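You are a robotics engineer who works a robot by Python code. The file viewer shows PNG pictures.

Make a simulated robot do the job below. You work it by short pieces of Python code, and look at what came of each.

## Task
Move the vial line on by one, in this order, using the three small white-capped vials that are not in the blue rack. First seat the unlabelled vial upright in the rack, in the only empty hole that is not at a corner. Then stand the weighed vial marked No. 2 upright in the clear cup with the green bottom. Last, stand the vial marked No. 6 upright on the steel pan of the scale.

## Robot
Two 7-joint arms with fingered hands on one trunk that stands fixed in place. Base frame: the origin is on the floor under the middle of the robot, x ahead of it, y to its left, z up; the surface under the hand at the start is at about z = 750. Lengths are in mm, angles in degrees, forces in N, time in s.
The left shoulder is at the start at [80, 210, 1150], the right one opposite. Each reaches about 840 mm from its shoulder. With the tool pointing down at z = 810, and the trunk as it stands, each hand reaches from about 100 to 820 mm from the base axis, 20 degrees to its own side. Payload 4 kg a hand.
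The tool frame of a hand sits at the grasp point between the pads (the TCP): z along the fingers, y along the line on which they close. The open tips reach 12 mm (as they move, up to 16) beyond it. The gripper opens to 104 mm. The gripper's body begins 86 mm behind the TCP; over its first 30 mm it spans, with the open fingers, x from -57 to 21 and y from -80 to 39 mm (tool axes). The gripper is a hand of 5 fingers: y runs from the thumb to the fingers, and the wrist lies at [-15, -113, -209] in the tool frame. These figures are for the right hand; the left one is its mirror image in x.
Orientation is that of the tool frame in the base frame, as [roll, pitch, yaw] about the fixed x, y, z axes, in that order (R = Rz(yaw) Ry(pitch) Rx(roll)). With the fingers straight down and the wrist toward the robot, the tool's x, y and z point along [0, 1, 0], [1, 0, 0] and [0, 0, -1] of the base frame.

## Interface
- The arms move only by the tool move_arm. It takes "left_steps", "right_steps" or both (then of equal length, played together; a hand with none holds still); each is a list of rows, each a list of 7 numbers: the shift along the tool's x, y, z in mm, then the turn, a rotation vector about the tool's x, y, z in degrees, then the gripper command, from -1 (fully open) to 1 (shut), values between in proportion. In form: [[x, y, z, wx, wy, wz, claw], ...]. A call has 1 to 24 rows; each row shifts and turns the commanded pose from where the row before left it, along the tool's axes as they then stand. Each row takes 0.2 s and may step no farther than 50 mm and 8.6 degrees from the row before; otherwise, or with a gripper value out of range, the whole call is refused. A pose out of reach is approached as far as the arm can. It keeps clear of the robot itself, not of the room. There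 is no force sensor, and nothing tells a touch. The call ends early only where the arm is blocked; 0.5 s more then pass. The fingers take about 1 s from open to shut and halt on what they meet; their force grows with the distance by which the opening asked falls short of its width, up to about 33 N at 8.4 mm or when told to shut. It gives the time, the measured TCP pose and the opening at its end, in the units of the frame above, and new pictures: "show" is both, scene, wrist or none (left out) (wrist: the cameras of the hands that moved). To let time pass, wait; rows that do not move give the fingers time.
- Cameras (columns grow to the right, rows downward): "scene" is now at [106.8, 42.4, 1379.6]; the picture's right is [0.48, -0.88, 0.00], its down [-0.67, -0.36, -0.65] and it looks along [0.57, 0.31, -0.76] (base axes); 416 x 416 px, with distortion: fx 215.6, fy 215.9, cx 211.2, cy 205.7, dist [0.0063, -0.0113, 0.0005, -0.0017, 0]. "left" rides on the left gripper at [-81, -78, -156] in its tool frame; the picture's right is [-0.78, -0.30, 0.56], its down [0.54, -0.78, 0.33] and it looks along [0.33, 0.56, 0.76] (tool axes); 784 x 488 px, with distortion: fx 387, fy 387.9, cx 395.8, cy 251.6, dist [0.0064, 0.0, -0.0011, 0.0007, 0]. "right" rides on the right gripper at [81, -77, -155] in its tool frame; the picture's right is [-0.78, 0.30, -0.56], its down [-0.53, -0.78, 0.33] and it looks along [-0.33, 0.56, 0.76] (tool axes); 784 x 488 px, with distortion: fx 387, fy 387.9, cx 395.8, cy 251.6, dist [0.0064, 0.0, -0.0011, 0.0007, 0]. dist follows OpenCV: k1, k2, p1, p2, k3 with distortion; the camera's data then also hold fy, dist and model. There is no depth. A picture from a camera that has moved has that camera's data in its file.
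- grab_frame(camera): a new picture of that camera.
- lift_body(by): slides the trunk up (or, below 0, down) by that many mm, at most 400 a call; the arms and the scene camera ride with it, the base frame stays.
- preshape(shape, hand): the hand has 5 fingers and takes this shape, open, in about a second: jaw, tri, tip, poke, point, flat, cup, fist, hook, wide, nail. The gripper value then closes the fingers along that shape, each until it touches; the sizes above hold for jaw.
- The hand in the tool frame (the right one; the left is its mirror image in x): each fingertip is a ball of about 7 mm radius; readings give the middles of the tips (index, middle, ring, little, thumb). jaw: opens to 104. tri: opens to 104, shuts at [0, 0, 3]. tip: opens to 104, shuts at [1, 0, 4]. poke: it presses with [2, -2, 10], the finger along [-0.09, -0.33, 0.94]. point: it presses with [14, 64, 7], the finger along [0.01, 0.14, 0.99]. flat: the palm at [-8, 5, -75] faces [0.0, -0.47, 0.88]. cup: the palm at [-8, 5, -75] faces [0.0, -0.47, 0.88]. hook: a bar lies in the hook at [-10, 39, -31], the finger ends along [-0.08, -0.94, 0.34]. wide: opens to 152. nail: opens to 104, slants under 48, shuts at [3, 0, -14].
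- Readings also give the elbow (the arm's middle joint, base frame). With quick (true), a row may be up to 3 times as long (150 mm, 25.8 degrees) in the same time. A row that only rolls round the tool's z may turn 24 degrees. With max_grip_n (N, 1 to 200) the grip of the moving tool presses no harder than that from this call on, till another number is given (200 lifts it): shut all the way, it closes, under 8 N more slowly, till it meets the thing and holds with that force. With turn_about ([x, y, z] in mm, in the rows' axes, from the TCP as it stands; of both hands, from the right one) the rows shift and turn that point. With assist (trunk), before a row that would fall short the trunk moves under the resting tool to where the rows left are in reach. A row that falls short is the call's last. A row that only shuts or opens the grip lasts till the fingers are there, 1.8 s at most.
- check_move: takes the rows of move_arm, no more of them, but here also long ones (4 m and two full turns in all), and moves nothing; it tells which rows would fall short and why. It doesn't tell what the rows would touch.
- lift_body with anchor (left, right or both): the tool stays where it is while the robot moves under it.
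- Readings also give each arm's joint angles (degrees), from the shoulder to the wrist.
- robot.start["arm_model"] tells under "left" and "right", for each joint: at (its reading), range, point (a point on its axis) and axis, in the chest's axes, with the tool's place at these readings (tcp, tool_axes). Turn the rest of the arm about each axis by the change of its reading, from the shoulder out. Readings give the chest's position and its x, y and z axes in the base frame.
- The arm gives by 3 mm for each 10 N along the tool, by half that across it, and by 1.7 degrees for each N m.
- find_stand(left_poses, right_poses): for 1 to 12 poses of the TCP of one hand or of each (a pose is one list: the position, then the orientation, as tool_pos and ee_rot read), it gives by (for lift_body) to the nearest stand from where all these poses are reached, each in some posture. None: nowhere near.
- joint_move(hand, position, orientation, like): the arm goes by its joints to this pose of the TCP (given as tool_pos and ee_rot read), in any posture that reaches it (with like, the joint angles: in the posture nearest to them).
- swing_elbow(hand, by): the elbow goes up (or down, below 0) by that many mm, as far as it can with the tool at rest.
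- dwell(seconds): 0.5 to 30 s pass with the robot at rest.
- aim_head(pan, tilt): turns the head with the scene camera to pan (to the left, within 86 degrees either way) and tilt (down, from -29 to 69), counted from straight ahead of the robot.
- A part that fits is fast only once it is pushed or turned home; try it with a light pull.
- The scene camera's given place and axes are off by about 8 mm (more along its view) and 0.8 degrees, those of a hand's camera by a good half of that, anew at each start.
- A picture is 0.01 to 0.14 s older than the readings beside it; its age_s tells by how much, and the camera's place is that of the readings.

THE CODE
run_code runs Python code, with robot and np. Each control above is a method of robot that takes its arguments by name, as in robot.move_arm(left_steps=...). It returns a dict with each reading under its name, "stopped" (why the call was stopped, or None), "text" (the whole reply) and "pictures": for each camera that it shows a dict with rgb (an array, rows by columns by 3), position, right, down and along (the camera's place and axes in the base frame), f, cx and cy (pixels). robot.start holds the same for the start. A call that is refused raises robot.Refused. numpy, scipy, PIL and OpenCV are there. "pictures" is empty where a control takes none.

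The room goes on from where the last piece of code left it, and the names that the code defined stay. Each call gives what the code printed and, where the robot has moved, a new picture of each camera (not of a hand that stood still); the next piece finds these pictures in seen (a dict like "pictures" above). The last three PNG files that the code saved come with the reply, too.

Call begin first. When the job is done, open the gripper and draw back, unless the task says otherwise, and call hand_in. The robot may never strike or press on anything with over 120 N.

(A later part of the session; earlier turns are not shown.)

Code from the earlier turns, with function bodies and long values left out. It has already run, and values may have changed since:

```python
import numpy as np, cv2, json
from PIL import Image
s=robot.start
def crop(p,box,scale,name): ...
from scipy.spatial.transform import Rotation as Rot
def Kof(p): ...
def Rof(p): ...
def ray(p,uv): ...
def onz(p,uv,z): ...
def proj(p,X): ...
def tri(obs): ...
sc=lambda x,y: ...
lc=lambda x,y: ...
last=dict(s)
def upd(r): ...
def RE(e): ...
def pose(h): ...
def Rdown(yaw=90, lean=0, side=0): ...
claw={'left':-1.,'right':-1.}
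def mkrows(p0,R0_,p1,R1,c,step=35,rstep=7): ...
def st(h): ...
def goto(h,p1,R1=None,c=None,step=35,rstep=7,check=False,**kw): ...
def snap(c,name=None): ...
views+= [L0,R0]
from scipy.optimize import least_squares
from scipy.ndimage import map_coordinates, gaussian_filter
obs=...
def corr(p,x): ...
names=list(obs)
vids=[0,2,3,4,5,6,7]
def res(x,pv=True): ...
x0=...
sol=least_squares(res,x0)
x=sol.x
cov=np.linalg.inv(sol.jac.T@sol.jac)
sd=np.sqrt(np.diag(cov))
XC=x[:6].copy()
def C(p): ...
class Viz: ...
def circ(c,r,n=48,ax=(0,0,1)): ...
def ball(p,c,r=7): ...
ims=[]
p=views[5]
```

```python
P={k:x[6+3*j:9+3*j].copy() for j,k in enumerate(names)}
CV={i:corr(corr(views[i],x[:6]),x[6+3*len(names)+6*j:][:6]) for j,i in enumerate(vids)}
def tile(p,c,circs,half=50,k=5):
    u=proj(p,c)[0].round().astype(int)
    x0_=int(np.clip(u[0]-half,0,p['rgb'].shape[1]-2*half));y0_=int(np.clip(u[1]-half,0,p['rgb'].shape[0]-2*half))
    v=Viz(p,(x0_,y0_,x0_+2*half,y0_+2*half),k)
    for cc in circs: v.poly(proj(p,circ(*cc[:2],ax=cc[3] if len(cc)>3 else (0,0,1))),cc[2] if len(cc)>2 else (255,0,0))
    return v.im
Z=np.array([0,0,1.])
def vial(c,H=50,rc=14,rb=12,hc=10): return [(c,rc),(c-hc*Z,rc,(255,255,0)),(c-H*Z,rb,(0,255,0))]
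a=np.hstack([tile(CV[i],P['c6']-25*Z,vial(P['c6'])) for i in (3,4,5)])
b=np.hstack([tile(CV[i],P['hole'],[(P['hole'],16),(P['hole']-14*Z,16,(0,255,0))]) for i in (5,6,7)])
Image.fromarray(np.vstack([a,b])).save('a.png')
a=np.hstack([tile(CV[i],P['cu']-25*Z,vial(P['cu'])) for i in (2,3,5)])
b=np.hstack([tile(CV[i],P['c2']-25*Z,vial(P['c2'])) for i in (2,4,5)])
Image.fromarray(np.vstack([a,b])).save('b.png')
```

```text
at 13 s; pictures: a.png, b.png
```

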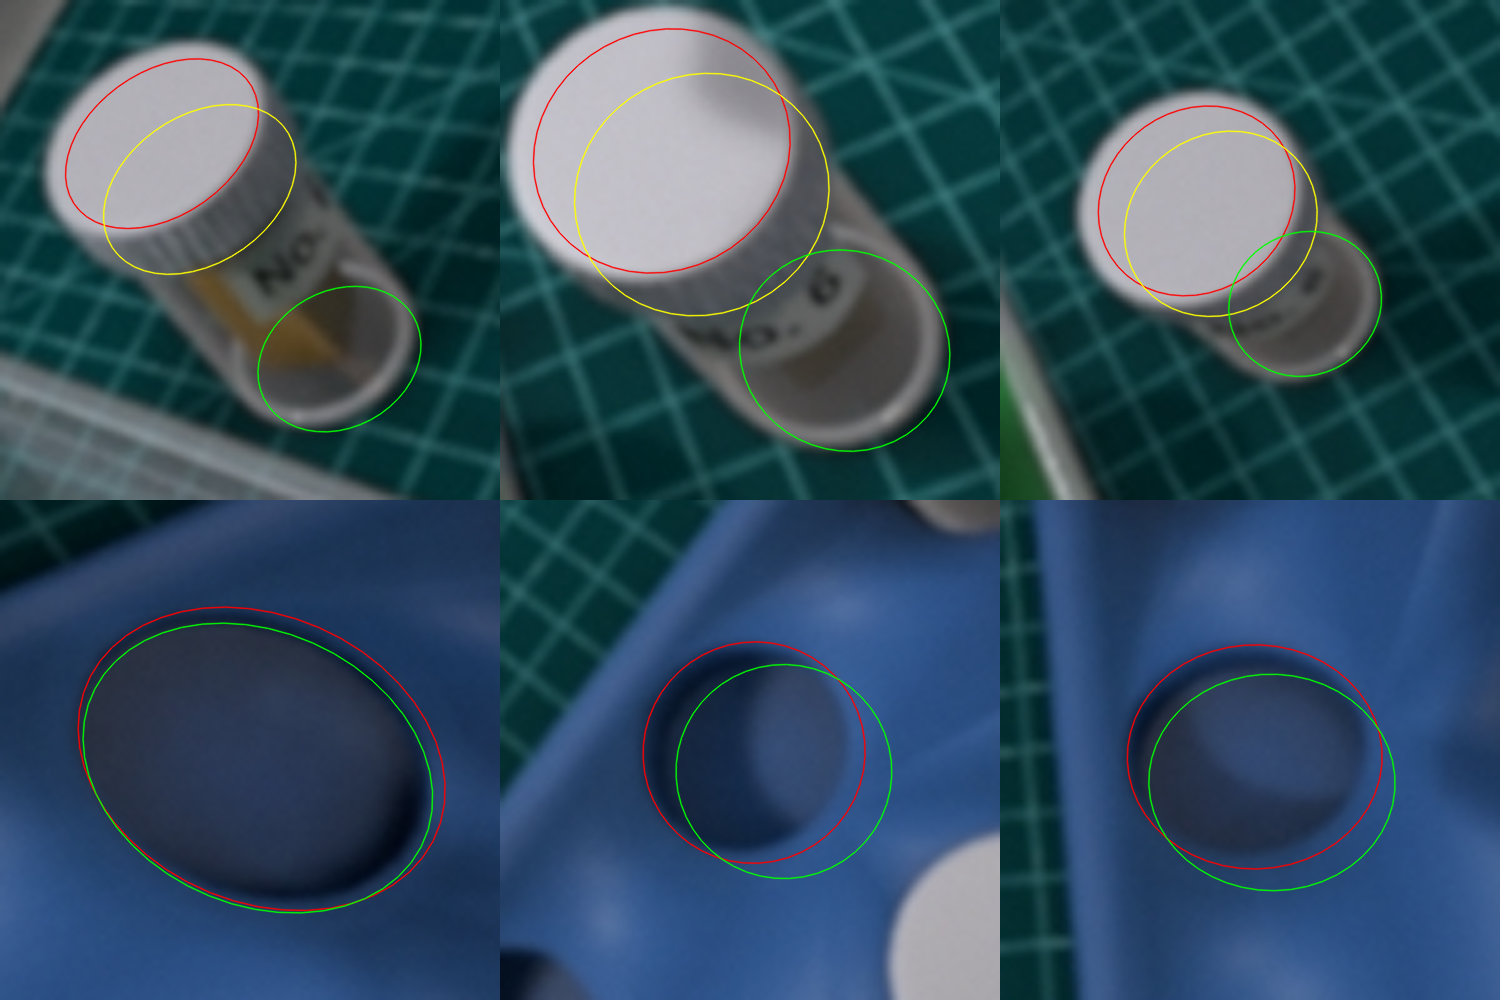

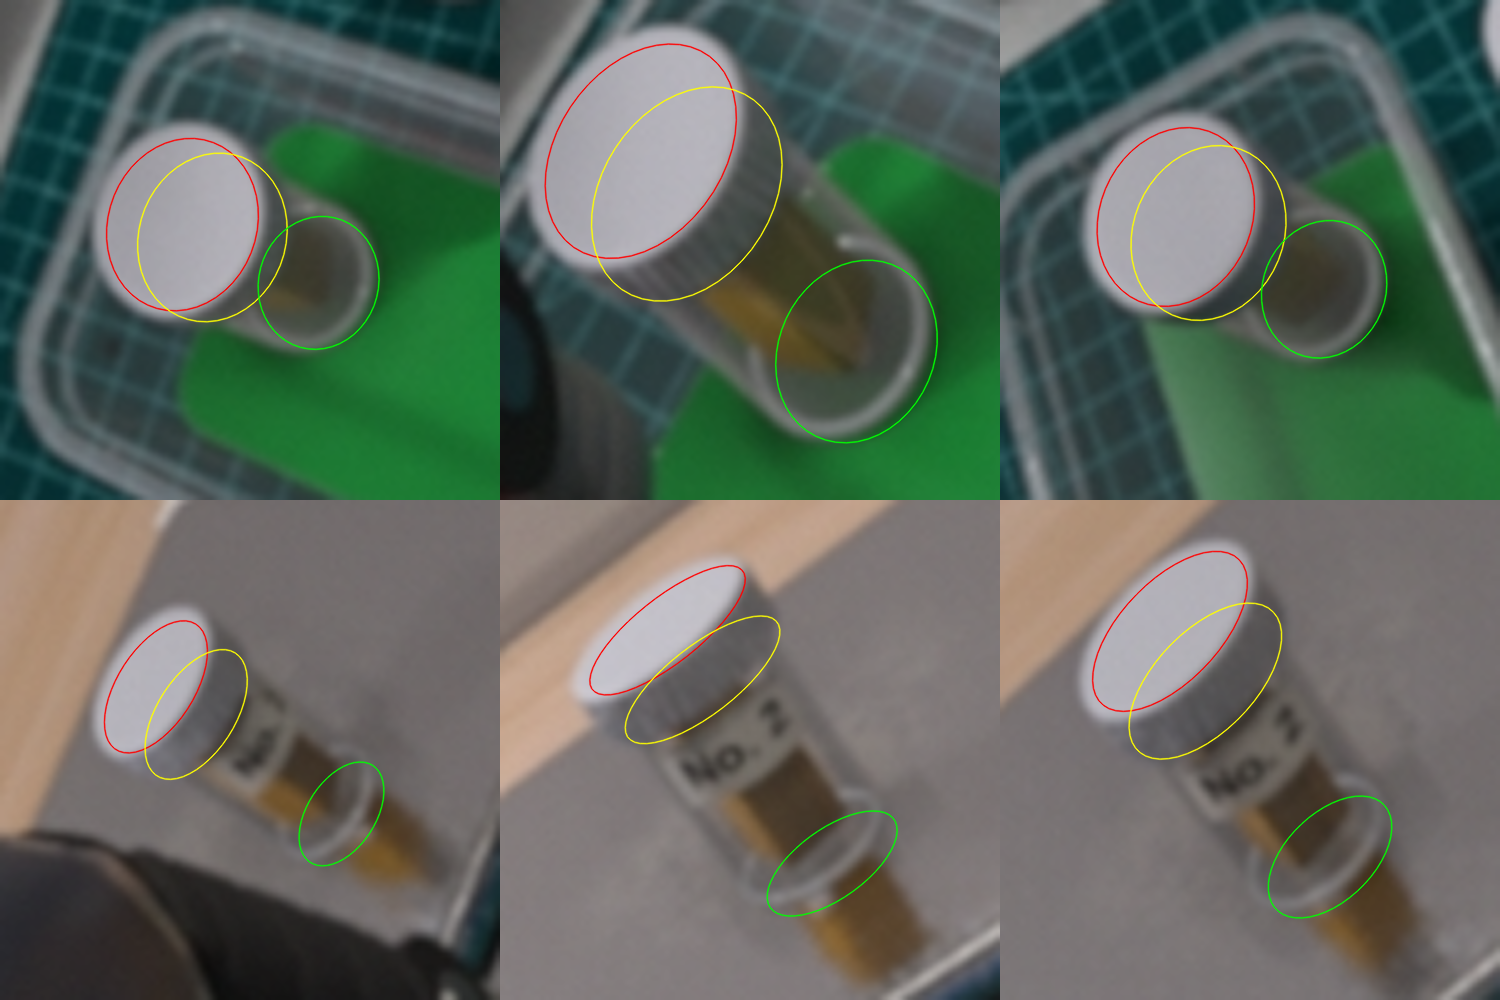

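```python
r=upd(robot.swing_elbow(hand='left',by=80)); st('left')
r=upd(robot.preshape(shape='tri',hand='left')); print(last['left_fingertips'],last['left_gripper_width'])
def grip(h,c,n=1,**kw):
    claw[h]=c
    r=upd(robot.move_arm(**{h+'_steps':[[0,0,0,0,0,0,c]]*n},**kw))
    print('c',c,'w',last[h+'_gripper_width'],last[h+'_fingertips'],last['stopped']); return r
for c in (-0.3,0,0.2,0.38,0.5):
    grip('left',c,2)
grip('left',0.38,2)
p=snap('left')
```

```text
left t 14.0 pos [470.4, 231.7, 898.8] rot [-179.9, 0.2, 69.7] w 103.6 q [-38.7, 53.1, 72.8, 112.7, -20.6, -106.0, -66.3] elb [251.7, 46.0, 963.4] stopped None
[[-8.5, 57.6, 2.9], [8.9, 58.7, 4.5], [25.2, -7.6, -52.2], [37.2, -9.5, -56.2], [-0.1, -59.2, 1.7]] 102.3
c -0.3 w 63.4 [[-9.5, 38.6, 3.7], [9.6, 40.0, 3.9], [25.7, -7.2, -55.4], [36.3, -7.8, -62.4], [0.6, -38.2, 2.5]] None
c 0 w 51.9 [[-8.7, 32.6, 3.3], [8.8, 33.1, 2.9], [25.5, -6.5, -54.4], [36.3, -7.8, -62.4], [-0.9, -34.6, 3.8]] None
c 0.2 w 40.8 [[-8.1, 26.7, 3.5], [8.5, 27.5, 3.7], [25.5, -6.5, -54.4], [36.3, -7.8, -62.4], [-1.0, -26.8, 2.5]] None
c 0.38 w 31.5 [[-8.1, 23.3, 3.8], [9.1, 23.6, 4.3], [25.5, -6.5, -54.4], [36.3, -7.8, -62.4], [-1.5, -23.9, 3.0]] None
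c 0.5 w 22.4 [[-7.5, 18.9, 3.9], [8.9, 18.7, 3.9], [25.3, -7.4, -56.0], [36.0, -7.9, -62.8], [-0.2, -16.5, 1.9]] None
c 0.38 w 30.9 [[-7.3, 22.4, 3.7], [9.4, 23.1, 3.8], [25.3, -7.4, -56.0], [36.5, -7.9, -62.1], [0.2, -23.6, 2.9]] None
view 8 left
at 21 s; pictures: scene, left
```

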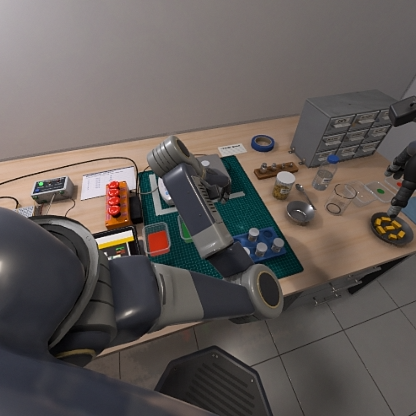

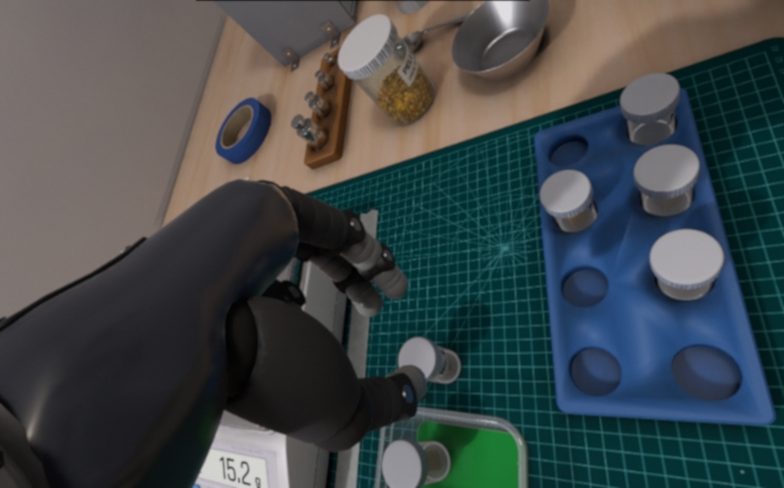

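```python
AM=s['arm_model']
def fk(h,q,dz=0):
    m=AM[h];R=np.eye(3);t=np.zeros(3);pts=[]
    for a,pt,q0,qi in zip(m['axis'],m['point'],m['at'],q):
        a=np.array(a)/np.linalg.norm(a);pt=np.array(pt)
        pts.append(R@pt+t)
        Ri=Rot.from_rotvec(a*(qi-q0),degrees=True).as_matrix()
        t=t+R@(pt-Ri@pt);R=R@Ri
    Cx=np.array(last['chest axes']).T;c=np.array(last['chest position'])+[0,0,dz]
    return Cx@(R@np.array(m['tcp'])+t)+c, Cx@R@np.array(m['tool_axes']).T,[Cx@p_+c for p_ in pts]
print(fk('left',last['left_joint angles'])[0],last['left_tool_pos'],last['chest position'])
def ik(h,p,R,q0,elb=None,dz=0,we=0.02):
    rg=np.array(AM[h]['range'])
    def f(q):
        a,b,pts=fk(h,q,dz)
        r=[*(a-p),*(5*Rot.from_matrix(b.T@R).as_rotvec(degrees=True))]
        r+=list(we*(pts[3]-elb)) if elb is not None else list(0.02*(q-q0))
        return r
    so=least_squares(f,np.clip(q0,rg[:,0]+1,rg[:,1]-1),bounds=(rg[:,0],rg[:,1]))
    return so.x.round(1),np.linalg.norm(so.fun[:6]).round(1),fk(h,so.x,dz)[2][3].round()
qa=np.array([-94.7,-51.8,104.7,128.1,47.0,-89.6,25.0])
for dz in (0,80):
  for nm,pp in [('cup',[459,316,803]),('cupUp',[459,316,880]),('hole',[461,146,803]),('holeUp',[461,146,880]),('scale',[639,360,880]),('scaleUp',[639,360,940])]:
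    for e in ([150,400,950+dz],[150,300,870+dz]):
        print(dz,nm,*ik('left',np.array(pp,float),Rdown(90),qa,np.array(e),dz))
```

```text
[469.2426906  228.65631562 901.57315048] [470.6, 231.8, 899.0] [3.7, -1.3, 1150.9]
0 cup [-91.8 -44.1  89.5 107.3  36.  -66.1  15.4] 0.0 [ 68. 417. 936.]
0 cup [-107.   -17.5  123.7  107.3   22.8  -79.8   -9.6] 0.0 [ 89. 289. 862.]
0 cupUp [-101.8  -43.1  110.1  112.9   39.4  -83.9   12.2] 0.0 [104. 407. 928.]
0 cupUp [-107.   -35.8  119.5  112.9   34.5  -88.6    5.8] 0.1 [113. 373. 902.]
0 hole [-107.   -14.    89.7  114.7    1.2  -76.8   22.2] 21.3 [ 83. 283. 860.]
0 hole [-107.   -13.7   89.9  114.7    1.   -76.8   21.9] 21.3 [ 83. 281. 860.]
0 holeUp [-107.   -29.4   89.9  125.    13.9  -82.    31.6] 52.2 [105. 354. 890.]
0 holeUp [-107.   -29.1   90.   125.    13.7  -82.1   31.3] 52.2 [105. 353. 889.]
0 scale [-107.   -66.    97.    86.4   58.   -49.3   13.6] 80.1 [ 142.  474. 1028.]
0 scale [-107.   -66.    97.    86.4   58.   -49.3   13.6] 80.1 [ 142.  474. 1028.]
0 scaleUp [-107.   -66.   105.3   90.    58.6  -56.8   12.1] 89.3 [ 142.  473. 1025.]
0 scaleUp [-107.   -66.   105.3   90.    58.6  -56.8   12.1] 89.3 [ 142.  473. 1025.]
80 cup [-90.5 -47.9  73.5  97.6  31.9 -48.2  23.4] 0.0 [  64.  434. 1035.]
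80 cup [-87.3 -14.9 100.7  97.6  22.3 -63.8 -12.1] 0.1 [ 58. 280. 941.]
80 cupUp [-91.5 -44.2  88.8 107.   35.9 -65.4  15.6] 0.0 [  67.  417. 1017.]
80 cupUp [-107.   -17.   123.9  107.    22.5  -79.4  -10.1] 0.0 [ 88. 286. 941.]
80 hole [-1.070e+02 -1.730e+01  8.300e+01  1.018e+02 -1.000e-01 -6.620e+01
  2.960e+01] 0.6 [ 89. 301. 946.]
80 hole [-107.   -16.1   83.9  101.7   -0.5  -66.3   28.3] 0.1 [ 87. 295. 944.]
80 holeUp [-107.   -13.8   89.7  114.3    1.   -76.5   22.1] 20.2 [ 83. 282. 940.]
80 holeUp [-107.   -13.4   89.9  114.3    0.8  -76.5   21.8] 20.2 [ 82. 280. 940.]
80 scale [-107.   -60.8   90.    81.3   53.6  -40.8   13.3] 79.2 [ 139.  464. 1085.]
80 scale [-107.   -60.7   90.1   81.3   53.5  -40.9   13.3] 79.2 [ 139.  464. 1085.]
80 scaleUp [-107.   -66.    94.1   85.2   57.9  -46.5   14.2] 78.8 [ 142.  475. 1108.]
80 scaleUp [-107.   -66.    94.1   85.2   57.9  -46.5   14.2] 78.8 [ 142.  475. 1108.]
at 21 s; pictures: none, as the robot has not moved
```

```python
np.set_printoptions(suppress=True,linewidth=160)
qb=np.array([20,40,-10,110,20,-105,0.])
for dz in (0,80,140):
  for nm,pp in [('cup',[459,316,803]),('cupUp',[459,316,880]),('hole',[461,146,803]),('holeUp',[461,146,880]),('scale',[639,360,880]),('scaleUp',[639,360,940])]:
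    for e in ([250,330,950+dz],):
        print(dz,nm,*ik('left',np.array(pp,float),Rdown(90),qb,np.array(e),dz))
```

```text
0 cup [ 80.5  22.3 -67.3 107.3  25.8 -77.6  -4.6] 0.1 [ 81. 316. 871.]
0 cupUp [ 54.   25.2 -34.6 112.9  24.6 -95.7  -6.5] 0.1 [138. 306. 873.]
0 hole [ 57.7  45.6 -96.2 111.7  17.2 -77.6  52.6] 0.1 [180. 401. 943.]
0 holeUp [ 47.8  43.  -74.4 117.5  21.2 -94.2  42.9] 0.0 [202. 369. 928.]
0 scale [ 33.   51.1 -22.6  66.8  25.5 -77.8  -9.4] 0.0 [263. 335. 948.]
0 scaleUp [ 30.9  57.1 -18.4  68.1  24.7 -85.9  -8.9] 0.0 [285. 337. 972.]
80 cup [ 93.6  35.6 -98.5  97.6  29.5 -54.6   9.6] 0.1 [ 50. 383. 990.]
80 cupUp [ 81.5  22.5 -68.7 107.   25.9 -76.9  -4.3] 0.1 [ 79. 317. 952.]
80 hole [  57.5   50.4 -112.2  101.7   12.1  -62.7   67. ] 0.1 [ 192.  416. 1046.]
80 holeUp [ 57.9  45.8 -96.9 111.4  17.1 -76.9  53.1] 0.1 [ 180.  402. 1024.]
80 scale [ 36.3  45.7 -30.3  61.3  27.9 -65.4 -10. ] 0.0 [ 238.  335. 1009.]
80 scaleUp [ 33.8  49.4 -24.4  65.8  26.  -74.9  -9.6] 0.0 [ 256.  335. 1022.]
140 cup [  80.7   56.8 -120.8   88.    24.7  -32.5   45.8] 0.1 [ 106.  463. 1136.]
140 cupUp [ 93.6  31.2 -92.8 100.   28.7 -60.2   4.6] 0.1 [  52.  362. 1035.]
140 hole [-107.   -22.8   73.9   91.9   -1.2  -55.4   40.8] 0.1 [  98.  329. 1017.]
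140 holeUp [  58.3   49.5 -109.3  104.1   13.3  -65.6   63.7] 0.1 [ 187.  415. 1102.]
140 scale [ 38.2  43.9 -37.6  54.1  31.5 -54.8 -10.5] 0.0 [ 228.  339. 1064.]
140 scaleUp [ 36.3  45.7 -30.3  61.3  27.9 -65.4 -10. ] 0.0 [ 238.  335. 1069.]
at 21 s; pictures: none, as the robot has not moved
```

```python
grip('left',-0.3,2)
r=upd(robot.lift_body(by=60)); st('left'); st('right')
qt,e,el=ik('left',np.array([440,290,960.]),Rdown(90),qb,np.array([200,380,1000.]));print(qt,e,el)
q0=np.array(last['left_joint angles'])
for a in np.linspace(0,1,7):
    p_,R_,pts=fk('left',q0+(qt-q0)*a);print(p_.round(),pts[3].round(),R_[:,2].round(2))
```

```text
c -0.3 w 67.3 [[-7.6, 40.2, 3.7], [8.5, 40.7, 5.1], [25.3, -7.4, -56.0], [36.5, -7.9, -62.1], [0.5, -42.8, 3.3]] None
left t 23.6 pos [470.8, 230.9, 960.5] rot [-179.8, 0.2, 69.7] w 67.3 q [-38.8, 53.2, 72.8, 112.7, -20.7, -106.0, -66.4] elb [250.3, 45.2, 1023.9] stopped None
right t 23.6 pos [520.9, -122.3, 1140.4] rot [-179.9, 0.0, 90.0] w 103.6 q [22.6, 77.8, -44.6, 98.9, 43.8, -114.6, 44.8] elb [344.0, -335.6, 1133.7] stopped None
[ 72.   37.2 -61.8 119.3  34.5 -93.7  12. ] 0.1 [117. 378. 967.]
[468. 229. 961.] [ 252.   44. 1026.] [-0. -0. -1.]
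[ 510.  297. 1049.] [ 284.  116. 1010.] [ 0.23  0.12 -0.97]
[ 524.  333. 1111.] [290. 191. 997.] [ 0.36  0.23 -0.91]
[ 524.  342. 1131.] [271. 263. 986.] [ 0.39  0.29 -0.87]
[ 516.  335. 1102.] [231. 321. 977.] [ 0.34  0.28 -0.9 ]
[ 490.  319. 1037.] [177. 360. 971.] [ 0.2   0.18 -0.96]
[440. 291. 960.] [117. 378. 967.] [-0.  0. -1.]
at 24 s; pictures: scene, right, left
```

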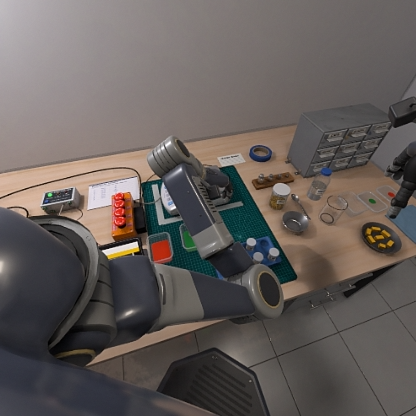

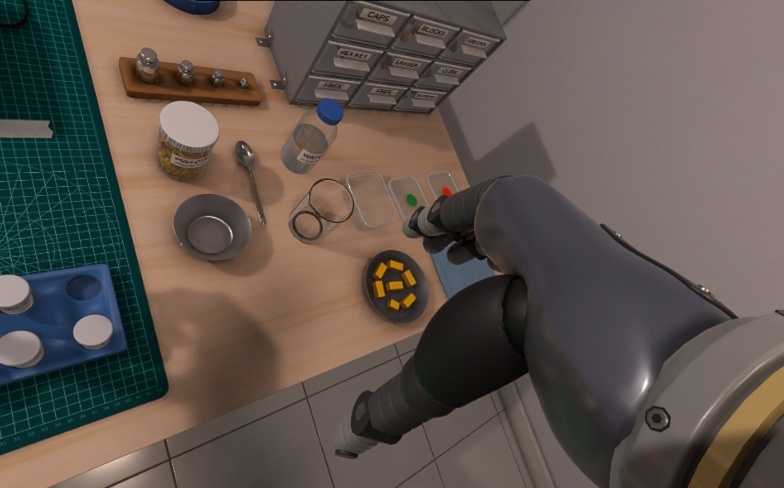

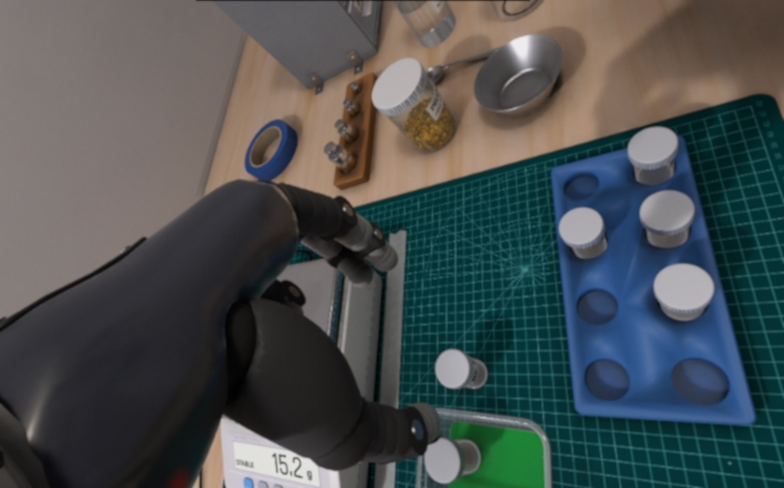

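```python
snap('left')
qt,e,el=ik('left',np.array([450,300,960.]),Rdown(90),qb,np.array([260,330,1000.]));print(qt,e,el)
r=upd(robot.joint_move(hand='left',position=[450,300,960],orientation=[180,0,90],like=list(map(float,qt))));st('left')
snap('left')
goto('left',[459,316,860],Rdown(90))
p=snap('left')
```

```text
view 9 left
[  49.7   26.4  -31.7  116.6   23.7 -100.7   -3.6] 0.1 [148. 305. 935.]
left t 27.2 pos [451.2, 300.1, 958.4] rot [-179.9, 0.1, 90.2] w 67.4 q [49.9, 26.4, -32.4, 117.5, 23.5, -101.3, -2.8] elb [148.4, 308.5, 931.1] stopped None
view 10 left
left t 28.3 pos [457.3, 316.5, 861.8] rot [-179.9, 0.0, 90.2] w 67.4 q [54.0, 12.0, -32.9, 108.2, 18.1, -82.5, -16.0] elb [98.9, 252.5, 915.0] stopped None
view 11 left
at 28 s; pictures: scene, left
```

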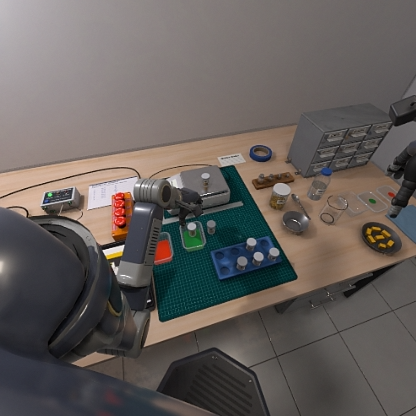

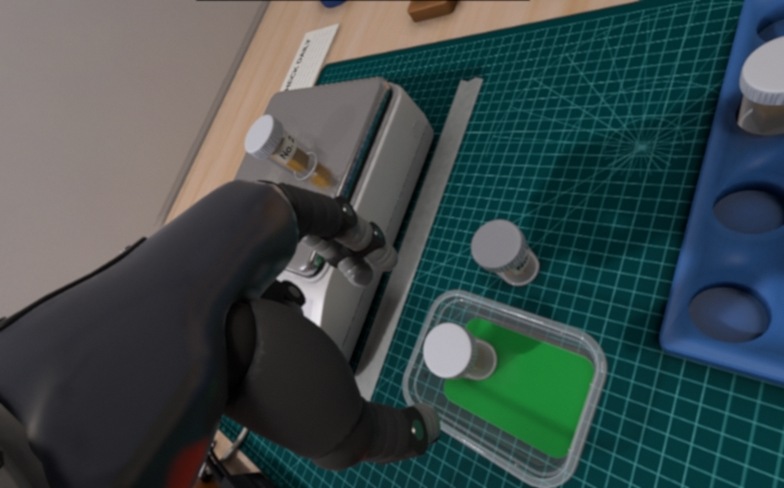

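```python
def ortho(p,z,x0_=300,x1=700,y0_=0,y1=420,k=2.0):
    xs=np.arange(x1,x0_,-1/k);ys=np.arange(y1,y0_,-1/k)
    Y,X=np.meshgrid(ys,xs)
    Pts=np.stack([X,Y,np.full_like(X,z)],-1).reshape(-1,3)
    uv=fproj(p,Pts).reshape(*X.shape,2).astype(np.float32)
    return cv2.remap(p['rgb'],uv[...,0],uv[...,1],cv2.INTER_CUBIC)
def fproj(p,X):
    c=(np.array(X,float).reshape(-1,3)-p['position'])@Rof(p)
    z=np.maximum(c[:,2],1e-3);a=c[:,0]/z;b=c[:,1]/z;k1,k2,p1,p2,k3=p['dist'];r2=np.minimum(a*a+b*b,9)
    f=1+k1*r2+k2*r2**2
    return np.stack([p['f']*(a*f+2*p1*a*b+p2*(r2+2*a*a))+p['cx'],p['fy']*(b*f+p1*(r2+2*b*b)+2*p2*a*b)+p['cy']],1)
Image.fromarray(np.hstack([ortho(C(views[11]),751.5),ortho(C(views[7]),751.5)])).save('a.png')
```

```text
at 28 s; pictures: a.png
```

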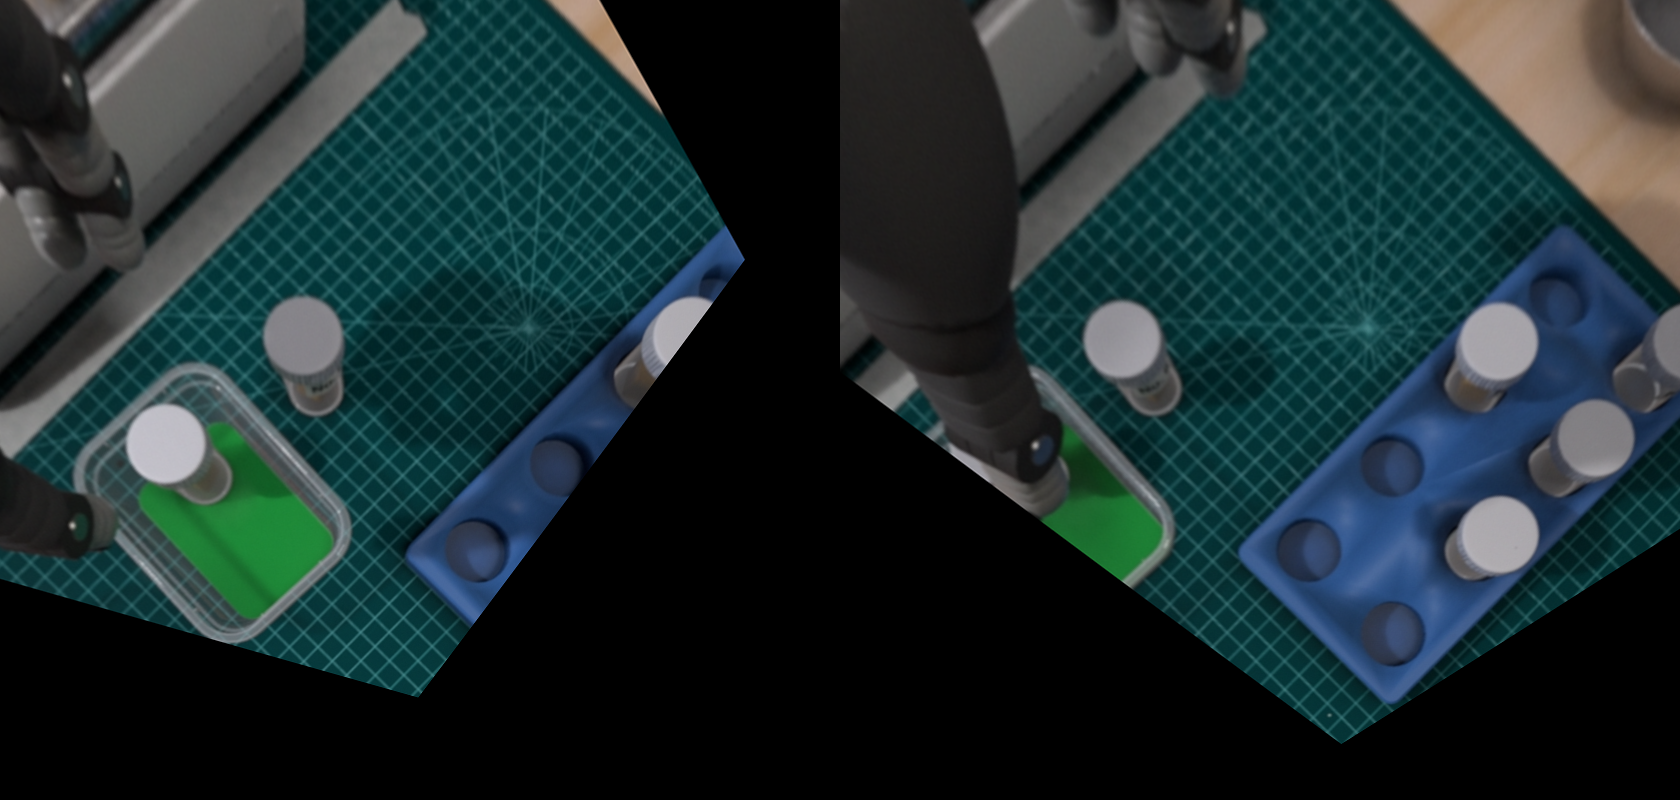

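```python
G=dict(o=np.array([534.8,156.6]),th=45.0,pitch=10.0,z=751.5)
def gaxes(G):
    t=np.radians(G['th']);return np.array([np.cos(t),np.sin(t),0]),np.array([-np.sin(t),np.cos(t),0])
def g2w(G,u,v):
    a,b=gaxes(G);return np.r_[G['o'],G['z']]+np.multiply.outer(u*G['pitch'],a)+np.multiply.outer(v*G['pitch'],b)
def matmask(rgb):
    f=gaussian_filter(rgb.astype(float),(1,1,0));r,g,b=f[...,0],f[...,1],f[...,2]
    return (g>r*1.45+3)&(b>0.8*g)&(b<1.25*g)
def gridobs(p,G,step=2,w=1.5):
    m=matmask(p['rgb']).astype(float);g=np.log(p['rgb'][...,:].astype(float).sum(-1)+20)
    t=(np.arange(36)+0.5)/36*2*w-w;U,V=np.meshgrid(t,t,indexing='ij')
    W=np.cos(np.pi*U/(2*w))**2*np.cos(np.pi*V/(2*w))**2
    out=[];H,Wd=g.shape
    for u in range(-24,24,step):
        for v in range(-18,30,step):
            c=g2w(G,np.array(u),np.array(v))
            if (c-p['position'])@p['along']<50: continue
            uv0=fproj(p,c)[0]
            if not(5<uv0[0]<Wd-5 and 5<uv0[1]<H-5): continue
            uv=fproj(p,g2w(G,u+U,v+V))
            if uv.min()<1 or uv[:,0].max()>Wd-2 or uv[:,1].max()>H-2: continue
            if map_coordinates(m,uv[:,::-1].T,order=1).mean()<0.97: continue
            I=map_coordinates(g,uv[:,::-1].T,order=1).reshape(U.shape);I=I-(I*W).sum()/W.sum()
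            a=(I*W*np.exp(2j*np.pi*U)).sum()/W.sum();b=(I*W*np.exp(2j*np.pi*V)).sum()/W.sum()
            if min(abs(a),abs(b))<0.025: continue
            du,dv=np.angle(a)/2/np.pi,np.angle(b)/2/np.pi
            out.append((u,v,*fproj(p,g2w(G,np.array(u+du),np.array(v+dv)))[0],du,dv))
    return np.array(out)
o=gridobs(C(views[7]),G);print(len(o))
A=np.c_[np.ones(len(o)),o[:,:2]]
for k in (4,5):
    cf=np.linalg.lstsq(A,o[:,k],rcond=None)[0];print(cf,(A@cf-o[:,k]).std())
print(o[::6].round(2))
```

```text
73
[ 0.34195851 -0.03512963  0.00554703] 0.3328006728229679
[-0.32602308  0.02104415 -0.04780375] 0.3192616091515963
[[-16.   -10.   711.18  80.07   0.36  -0.48]
 [  0.    -6.   497.87 183.86   0.43  -0.48]
 [  0.     6.   504.16 313.93   0.38  -0.45]
 [  2.    -4.   477.86 207.89   0.41  -0.5 ]
 [  2.     8.   480.91 340.54   0.39  -0.41]
 [  4.    -2.   457.78 241.53   0.43   0.5 ]
 [  6.    -8.   439.07 190.18   0.49   0.5 ]
 [  6.     4.   437.23 296.88   0.46  -0.45]
 [  8.    -2.   419.85 248.6    0.49   0.49]
 [ 10.    -6.   413.03 205.79  -0.48  -0.48]
 [ 12.   -10.   398.4  185.23  -0.45   0.48]
 [ 12.     4.   391.11 302.16  -0.47  -0.41]
 [ 18.   -10.   355.48 197.92  -0.37   0.46]]
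at 28 s; pictures: none, as the robot has not moved
```

```python
G['o']=g2w(G,np.array(0.43),np.array(-0.48))[:2];G['pitch']=10.06
vids=[0,2,3,4,5,6,7,9,10,11]
CV={i:(CV[i] if i in CV else C(views[i])) for i in vids}
def unpack(x):
    G2=dict(o=x[6:8],th=x[8],pitch=x[9],z=x[10])
    cams={i:corr(corr(views[i],x[:6]),x[11+6*j:17+6*j]) for j,i in enumerate(vids)}
    return G2,cams
xx=np.r_[XC,G['o'],G['th'],G['pitch'],G['z'],np.zeros(6*len(vids))]
for it in range(3):
    GO={i:gridobs(CV[i],G) for i in vids}
    print({i:(len(o),np.abs(o[:,4:]).mean().round(2)) for i,o in GO.items()})
    def res(x):
        G2,cams=unpack(x);r=[x[:3]/5,x[3:6]/0.6]
        for j,i in enumerate(vids):
            e=x[11+6*j:17+6*j];r+=[e[:3]/0.6,e[3:]/0.1]
            o=GO[i];r.append(((fproj(cams[i],g2w(G2,o[:,0],o[:,1]))-o[:,2:4])/0.3).ravel())
        return np.concatenate(r)
    sol=least_squares(res,xx,loss='soft_l1',f_scale=2.5,x_scale='jac');xx=sol.x;G,CV=unpack(xx)
    print(xx[:11].round(2),sol.cost,len(sol.fun))
print(np.sqrt(np.diag(np.linalg.inv(sol.jac.T@sol.jac)))[:11].round(2))
print(xx[11:].reshape(-1,6).round(2))
for k,o in obs.items(): print(k,tri([(CV[i],uv) for i,uv in o.items()]))
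```

```text
{0: (129, np.float64(0.1)), 2: (94, np.float64(0.05)), 3: (69, np.float64(0.19)), 4: (29, np.float64(0.13)), 5: (71, np.float64(0.15)), 6: (85, np.float64(0.11)), 7: (77, np.float64(0.03)), 9: (85, np.float64(0.07)), 10: (90, np.float64(0.11)), 11: (80, np.float64(0.06))}
[  1.25  -3.74   5.29   0.13   0.35  -0.48 537.95 156.1   45.11   9.98 753.41] 336.0695836071058 1684
{0: (129, np.float64(0.01)), 2: (95, np.float64(0.01)), 3: (66, np.float64(0.01)), 4: (25, np.float64(0.01)), 5: (70, np.float64(0.01)), 6: (83, np.float64(0.01)), 7: (71, np.float64(0.01)), 9: (77, np.float64(0.01)), 10: (91, np.float64(0.01)), 11: (82, np.float64(0.01))}
[  1.3   -3.82   5.28   0.1    0.34  -0.5  537.9  156.18  45.14   9.97 753.53] 326.3757629976066 1644
{0: (129, np.float64(0.01)), 2: (95, np.float64(0.01)), 3: (66, np.float64(0.01)), 4: (25, np.float64(0.01)), 5: (70, np.float64(0.01)), 6: (83, np.float64(0.01)), 7: (71, np.float64(0.01)), 9: (79, np.float64(0.01)), 10: (91, np.float64(0.01)), 11: (82, np.float64(0.01))}
[  1.3   -3.81   5.28   0.1    0.34  -0.5  537.9  156.18  45.14   9.97 753.53] 326.8163594025806 1648
[0.75 0.85 1.07 0.08 0.06 0.1  0.63 0.77 0.13 0.03 1.32]
[[ 0.    0.69  0.57  0.   -0.08 -0.05]
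 [ 0.82  0.27 -0.09 -0.06  0.07 -0.04]
 [ 0.36 -0.53  0.39 -0.   -0.04  0.04]
 [ 0.18  0.77 -0.11 -0.01  0.06  0.06]
 [ 0.17 -1.53  0.66  0.04 -0.03 -0.08]
 [-0.7   0.54 -1.26 -0.03 -0.08  0.01]
 [ 0.04 -0.32 -0.33 -0.01  0.04 -0.03]
 [ 0.37 -0.52  0.98  0.01  0.01 -0.04]
 [-1.28  0.2  -0.67 -0.   -0.01  0.03]
 [-0.19  0.05 -0.16  0.07  0.05  0.07]]
star (array([534.1, 156.3, 750.4]), [1.5, 0.4, 1.6, 0.3, 0.9, 0.6])
c6 (array([502.4, 261.6, 800.9]), [0.6, 0.2, 0.2, 0.5, 0.1, 0.4, 0.7])
cu (array([458.3, 316.2, 802.8]), [1.0, 0.5, 0.2, 0.2, 0.5])
c2 (array([638.1, 360.1, 880.8]), [1.3, 1.0, 0.7, 1.1, 0.5])
hole (array([460.3, 145.6, 767.5]), [1.0, 0.5, 0.3, 0.4, 0.8])
h1 (array([420.5, 185. , 768.2]), [0.6, 0.2, 0.6, 0.2, 0.6])
h2 (array([381. , 145.4, 767.5]), [0.3, 0.2, 0.3, 0.5])
r1 (array([500.1, 105.9, 804.5]), [0.5, 0.9, 0.5, 0.9])
r2 (array([420.8, 105.8, 804.4]), [0.8, 0.2, 0.4, 0.6])
at 28 s; pictures: none, as the robot has not moved
```

```python
XC=xx[:6].copy()
def refine(p,base=None,wp=0.8,wr=0.12,verbose=True):
    q0=base if base is not None else C(p);q=q0;e=np.zeros(6)
    for it in range(3):
        o=gridobs(q,G)
        if len(o)<8: print('few grid',len(o));return q0
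        def f(e): return np.r_[e[:3]/wp,e[3:]/wr,((fproj(corr(q0,e),g2w(G,o[:,0],o[:,1]))-o[:,2:4])/0.3).ravel()]
        so=least_squares(f,e,loss='soft_l1',f_scale=2.5);e=so.x;q=corr(q0,e)
    if verbose: print('grid n',len(o),'shift',(q['position']-q0['position']).round(1),'rot',e[3:].round(2),'rms',(np.median(np.abs(so.fun[6:]))*0.3).round(2))
    return q
def edges(p,c,r,sign,span=2.5,n=60,thr=6,ax=(0,0,1)):
    g=gaussian_filter(p['rgb'].astype(float).mean(-1),0.6);out=[]
    c=np.array(c,float)
    for u in circ([0,0,0],1,n,ax):
        t=np.linspace(-span,span,41);uv=fproj(p,c+np.outer(r+t,u))
        if uv.min()<1 or uv[:,0].max()>g.shape[1]-2 or uv[:,1].max()>g.shape[0]-2: continue
        I=map_coordinates(g,uv[:,::-1].T,order=3 if False else 1);d=gaussian_filter(np.gradient(I,t),2)*sign
        j=d.argmax()
        if 2<j<38 and d[j]>thr: out.append(uv[j])
    return np.array(out).reshape(-1,2)
def fitcirc(ps,c,r,sign,thr=6,fixz=False,fixr=False):
    c=np.array(c,float);z0=c[2];r0=r
    for it in range(3):
        E=[(p,edges(p,c,r,sign,thr=thr,span=2.5 if it==0 else 1.8)) for p in ps]
        D=[(p['position'],np.array([ray(p,u)[1] for u in e])) for p,e in E if len(e)]
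        def f(x):
            o_=[np.linalg.norm((o+d*((x[2]-o[2])/d[:,2])[:,None]-x[:3])[:,:2],axis=1)-x[3] for o,d in D]
            return np.concatenate(o_+[[100*fixz*(x[2]-z0),100*fixr*(x[3]-r0)]])
        so=least_squares(f,np.r_[c,r],loss='soft_l1',f_scale=0.25);c,r=so.x[:3],so.x[3]
    return c.round(2),round(r,2),len(so.fun),np.median(np.abs(so.fun)).round(2)
for k,ids,r,sg,th in [('c6',[2,3,4,5,6,7,9,10,11],15.7,-1,6),('cu',[2,3,5,9,10,11],15.7,-1,6),('c2',[0,2,4,5,6,11],15.7,-1,5),('r1',[0,2,6,7,9,10],15.7,-1,6),('r2',[0,6,7,9,10],15.7,-1,6),('hole',[2,5,6,7,9,10,11],15,1,2),('h1',[2,5,6,7,9,10,11],15,1,2)]:
    c0=tri([(CV[i],uv) for i,uv in obs[k].items()])[0]
    o=fitcirc([CV[i] for i in ids],c0,r,sg,th);print(k,o);P[k]=o[0]
def vial(c,H=47.5,rc=15.8,rb=13.7,hc=11): return [(c,rc),(c-hc*Z,rc,(255,255,0)),(c-H*Z,rb,(0,255,0))]
a=np.hstack([tile(CV[i],P['c6']-22*Z,vial(P['c6'])) for i in (3,4,11)])
b=np.hstack([tile(CV[i],P['hole'],[(P['hole'],15),(P['hole']-11*Z,15,(0,255,0))]) for i in (5,6,7)])
Image.fromarray(np.vstack([a,b])).save('a.png')
Image.fromarray(np.vstack([np.hstack([ortho(CV[i],z,380,540,240,400,3.2) for i in (2,5,11)]) for z in (755,785)])).save('b.png')
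```

```text
c6 (array([502.5 , 262.07, 802.07]), np.float64(15.85), 540, np.float64(0.11))
cu (array([458.28, 316.26, 804.11]), np.float64(15.68), 358, np.float64(0.11))
c2 (array([638.25, 360.6 , 881.71]), np.float64(15.76), 330, np.float64(0.31))
r1 (array([500.06, 106.87, 806.19]), np.float64(15.8), 356, np.float64(0.11))
r2 (array([421.06, 106.65, 806.14]), np.float64(15.77), 233, np.float64(0.1))
hole (array([460.37, 146.16, 769.29]), np.float64(14.93), 405, np.float64(0.27))
h1 (array([420.84, 185.62, 769.03]), np.float64(15.13), 420, np.float64(0.17))
at 28 s; pictures: a.png, b.png
```

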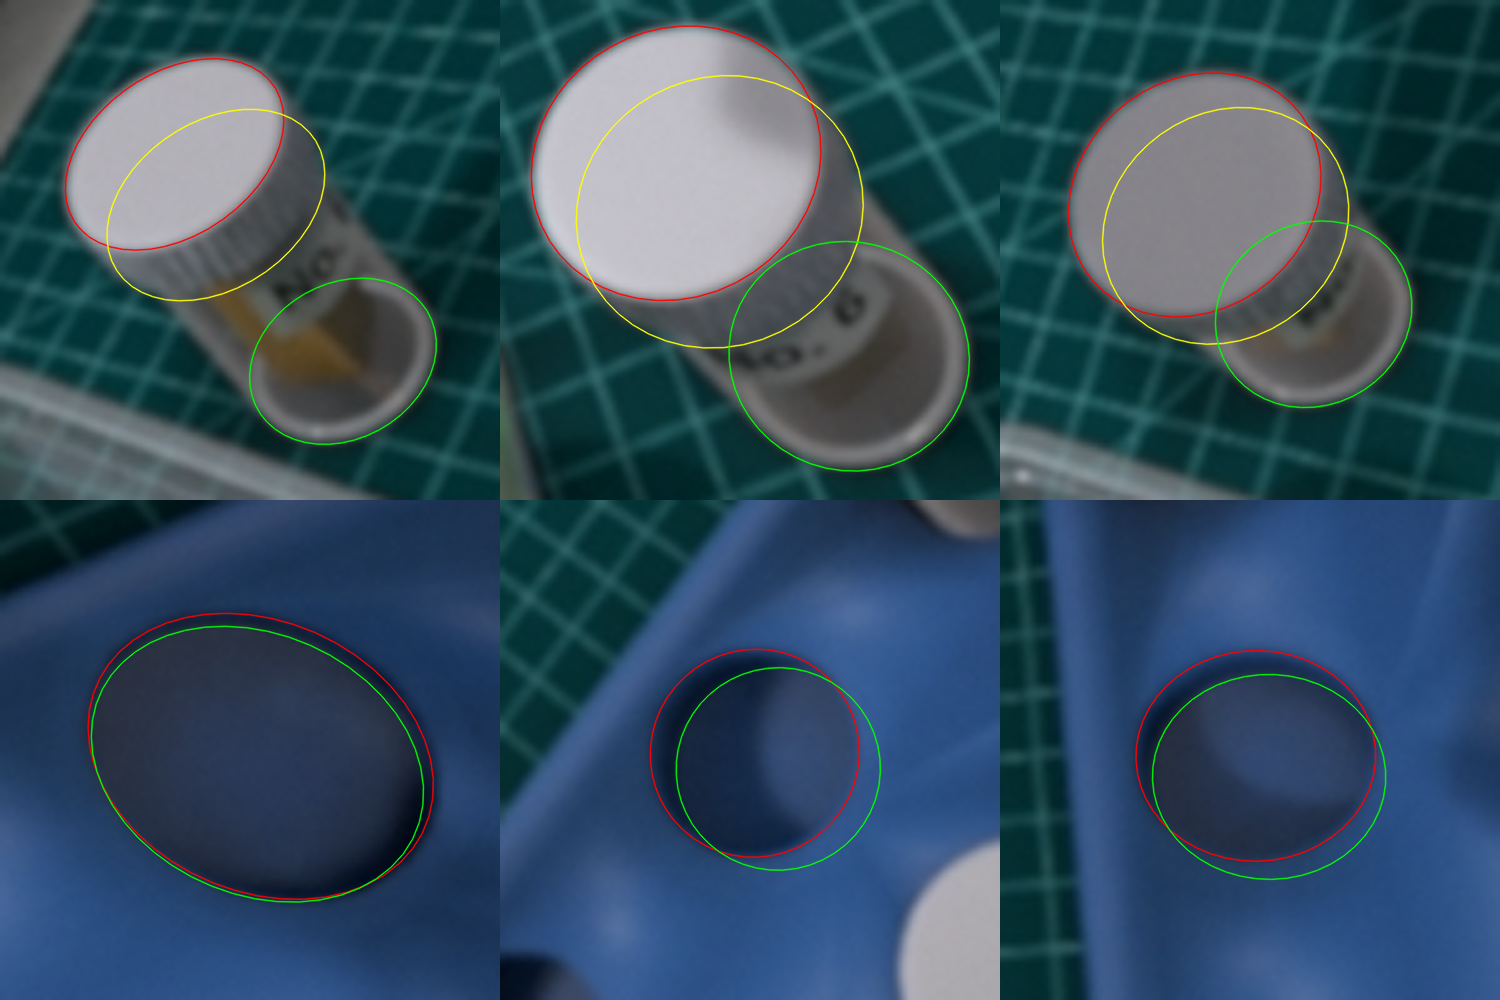

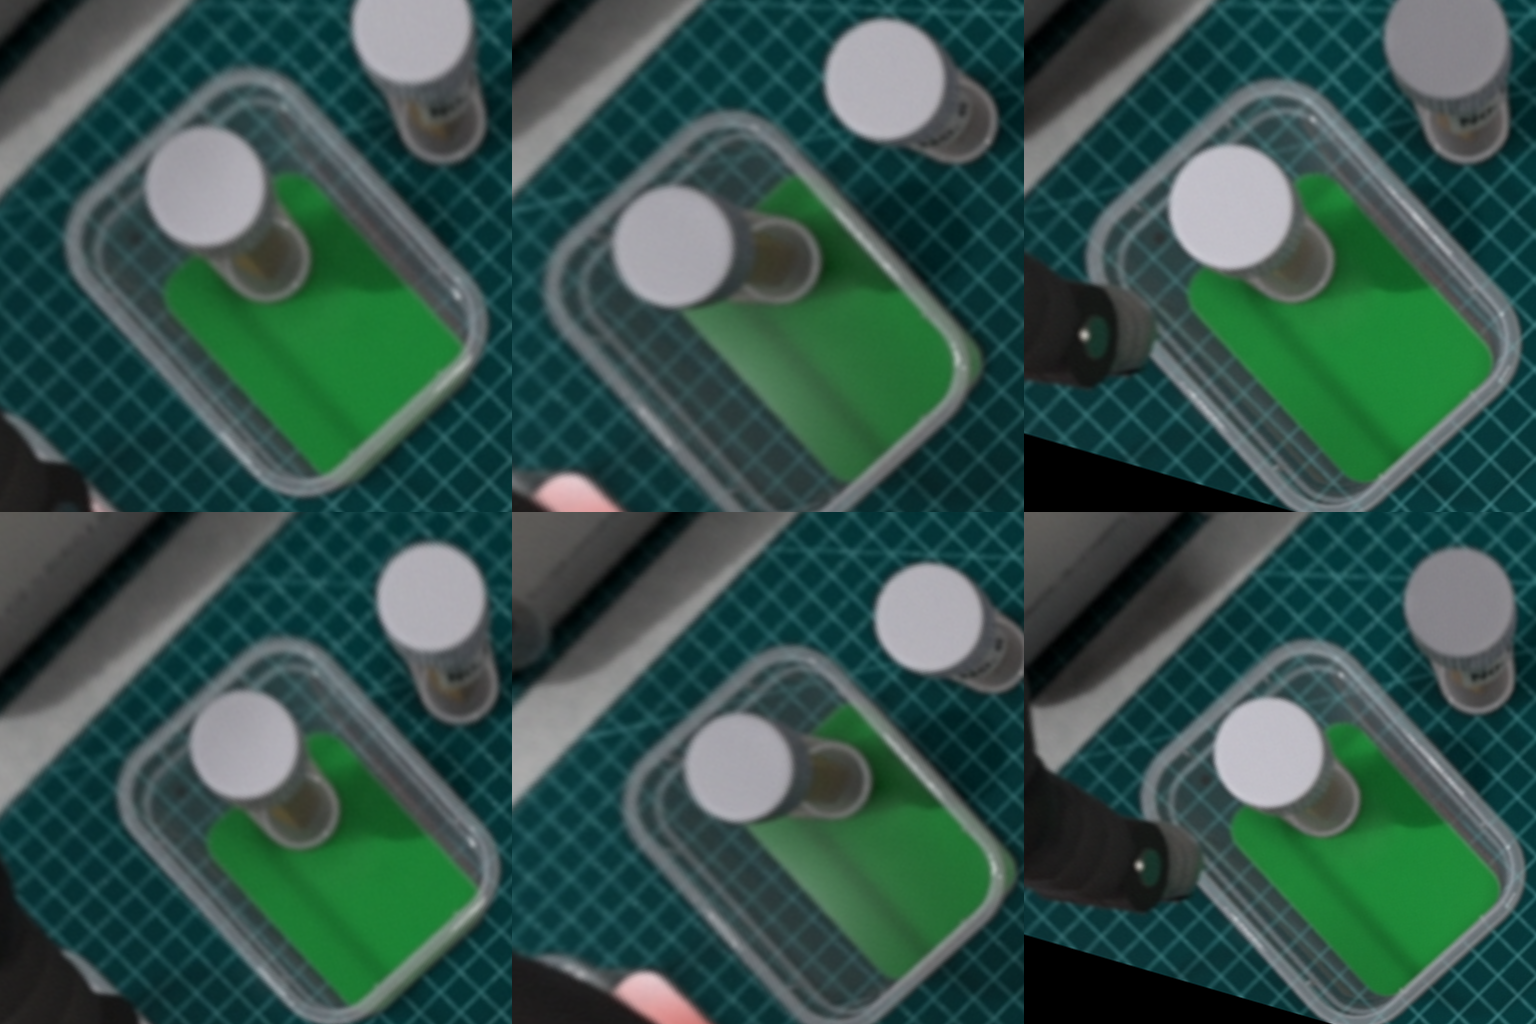

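```python
tc=np.mean([views[i]['Rt'].T@(CV[i]['position']-views[i]['tcp']) for i in vids],0)
Rc=Rot.from_matrix([views[i]['Rt'].T@Rof(CV[i]) for i in vids]).mean().as_matrix()
print(tc)
def toolof(q):
    Rt=Rof(q)@Rc.T; return q['position']-Rt@tc,Rt
def look(name=None):
    p=snap('left',name);q=refine(p);CV[len(views)-1]=q
    t,Rt=toolof(q);print('vis tcp',t.round(1),Rot.from_matrix(Rt).as_euler('xyz',degrees=True).round(2),'read',p['tcp'])
    return q
def tips(v,q,col=(0,255,255)):
    t,Rt=toolof(q)
    for k in (0,1,4): v.poly(ball(q,t+Rt@np.array(last['left_fingertips'][k])),col)
for z in (789,791,793):
    print(z,[onz(CV[i],proj(CV[i],[540-(y-512)/3.2,400-x_/3.2,785])[0],z).round(1)[:2] for i,x_,y in [(2,278,636),(5,790-512,646),(11,1311-1024,641)]],[onz(CV[i],proj(CV[i],[540-(y-512)/3.2,400-x_/3.2,785])[0],z).round(1)[:2] for i,x_,y in [(2,118,797),(5,623-512,808),(11,1141-1024,800)]])
goto('left',[458.3,316.3,830],Rdown(60),c=0.08,step=15,rstep=6)
q=look()
v=Viz(q,(300,210,540,450),4);tips(v,q)
for cc in vial(P['cu']): v.poly(proj(q,circ(*cc[:2])),(255,0,0))
v.save('a.png');print(last['left_fingertips'])
```

```text
[ -82.19745356  -72.34930192 -151.78155266]
789 [array([498.8, 311.7]), array([497.2, 310.7]), array([497.7, 309. ])] [array([449.2, 361. ]), array([447.3, 362.1]), array([448.9, 361.2])]
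791 [array([497.6, 310.9]), array([496.7, 309.4]), array([496.7, 308.3])] [array([448.4, 359.9]), array([447.2, 360.4]), array([448.3, 360. ])]
793 [array([496.4, 310.2]), array([496.2, 308.2]), array([495.7, 307.6])] [array([447.5, 358.8]), array([447.1, 358.8]), array([447.7, 358.9])]
left t 30.0 pos [460.7, 316.4, 829.3] rot [179.9, 0.0, 59.6] w 47.0 q [57.4, 17.9, -31.7, 94.9, 39.1, -86.3, -49.7] elb [110.6, 280.9, 918.2] stopped None
view 12 left
grid n 84 shift [-0.1  0.3  0.6] rot [-0.04 -0.1  -0.01] rms 0.09
vis tcp [459.  316.8 829.8] [179.82  -0.07  59.72] read [460.7 316.4 829.3]
[[-8.3, 31.0, 4.1], [8.7, 30.7, 3.2], [24.5, -7.1, -54.6], [35.5, -7.6, -62.2], [-0.5, -32.2, 3.3]]
at 30 s; pictures: scene, left, a.png
```

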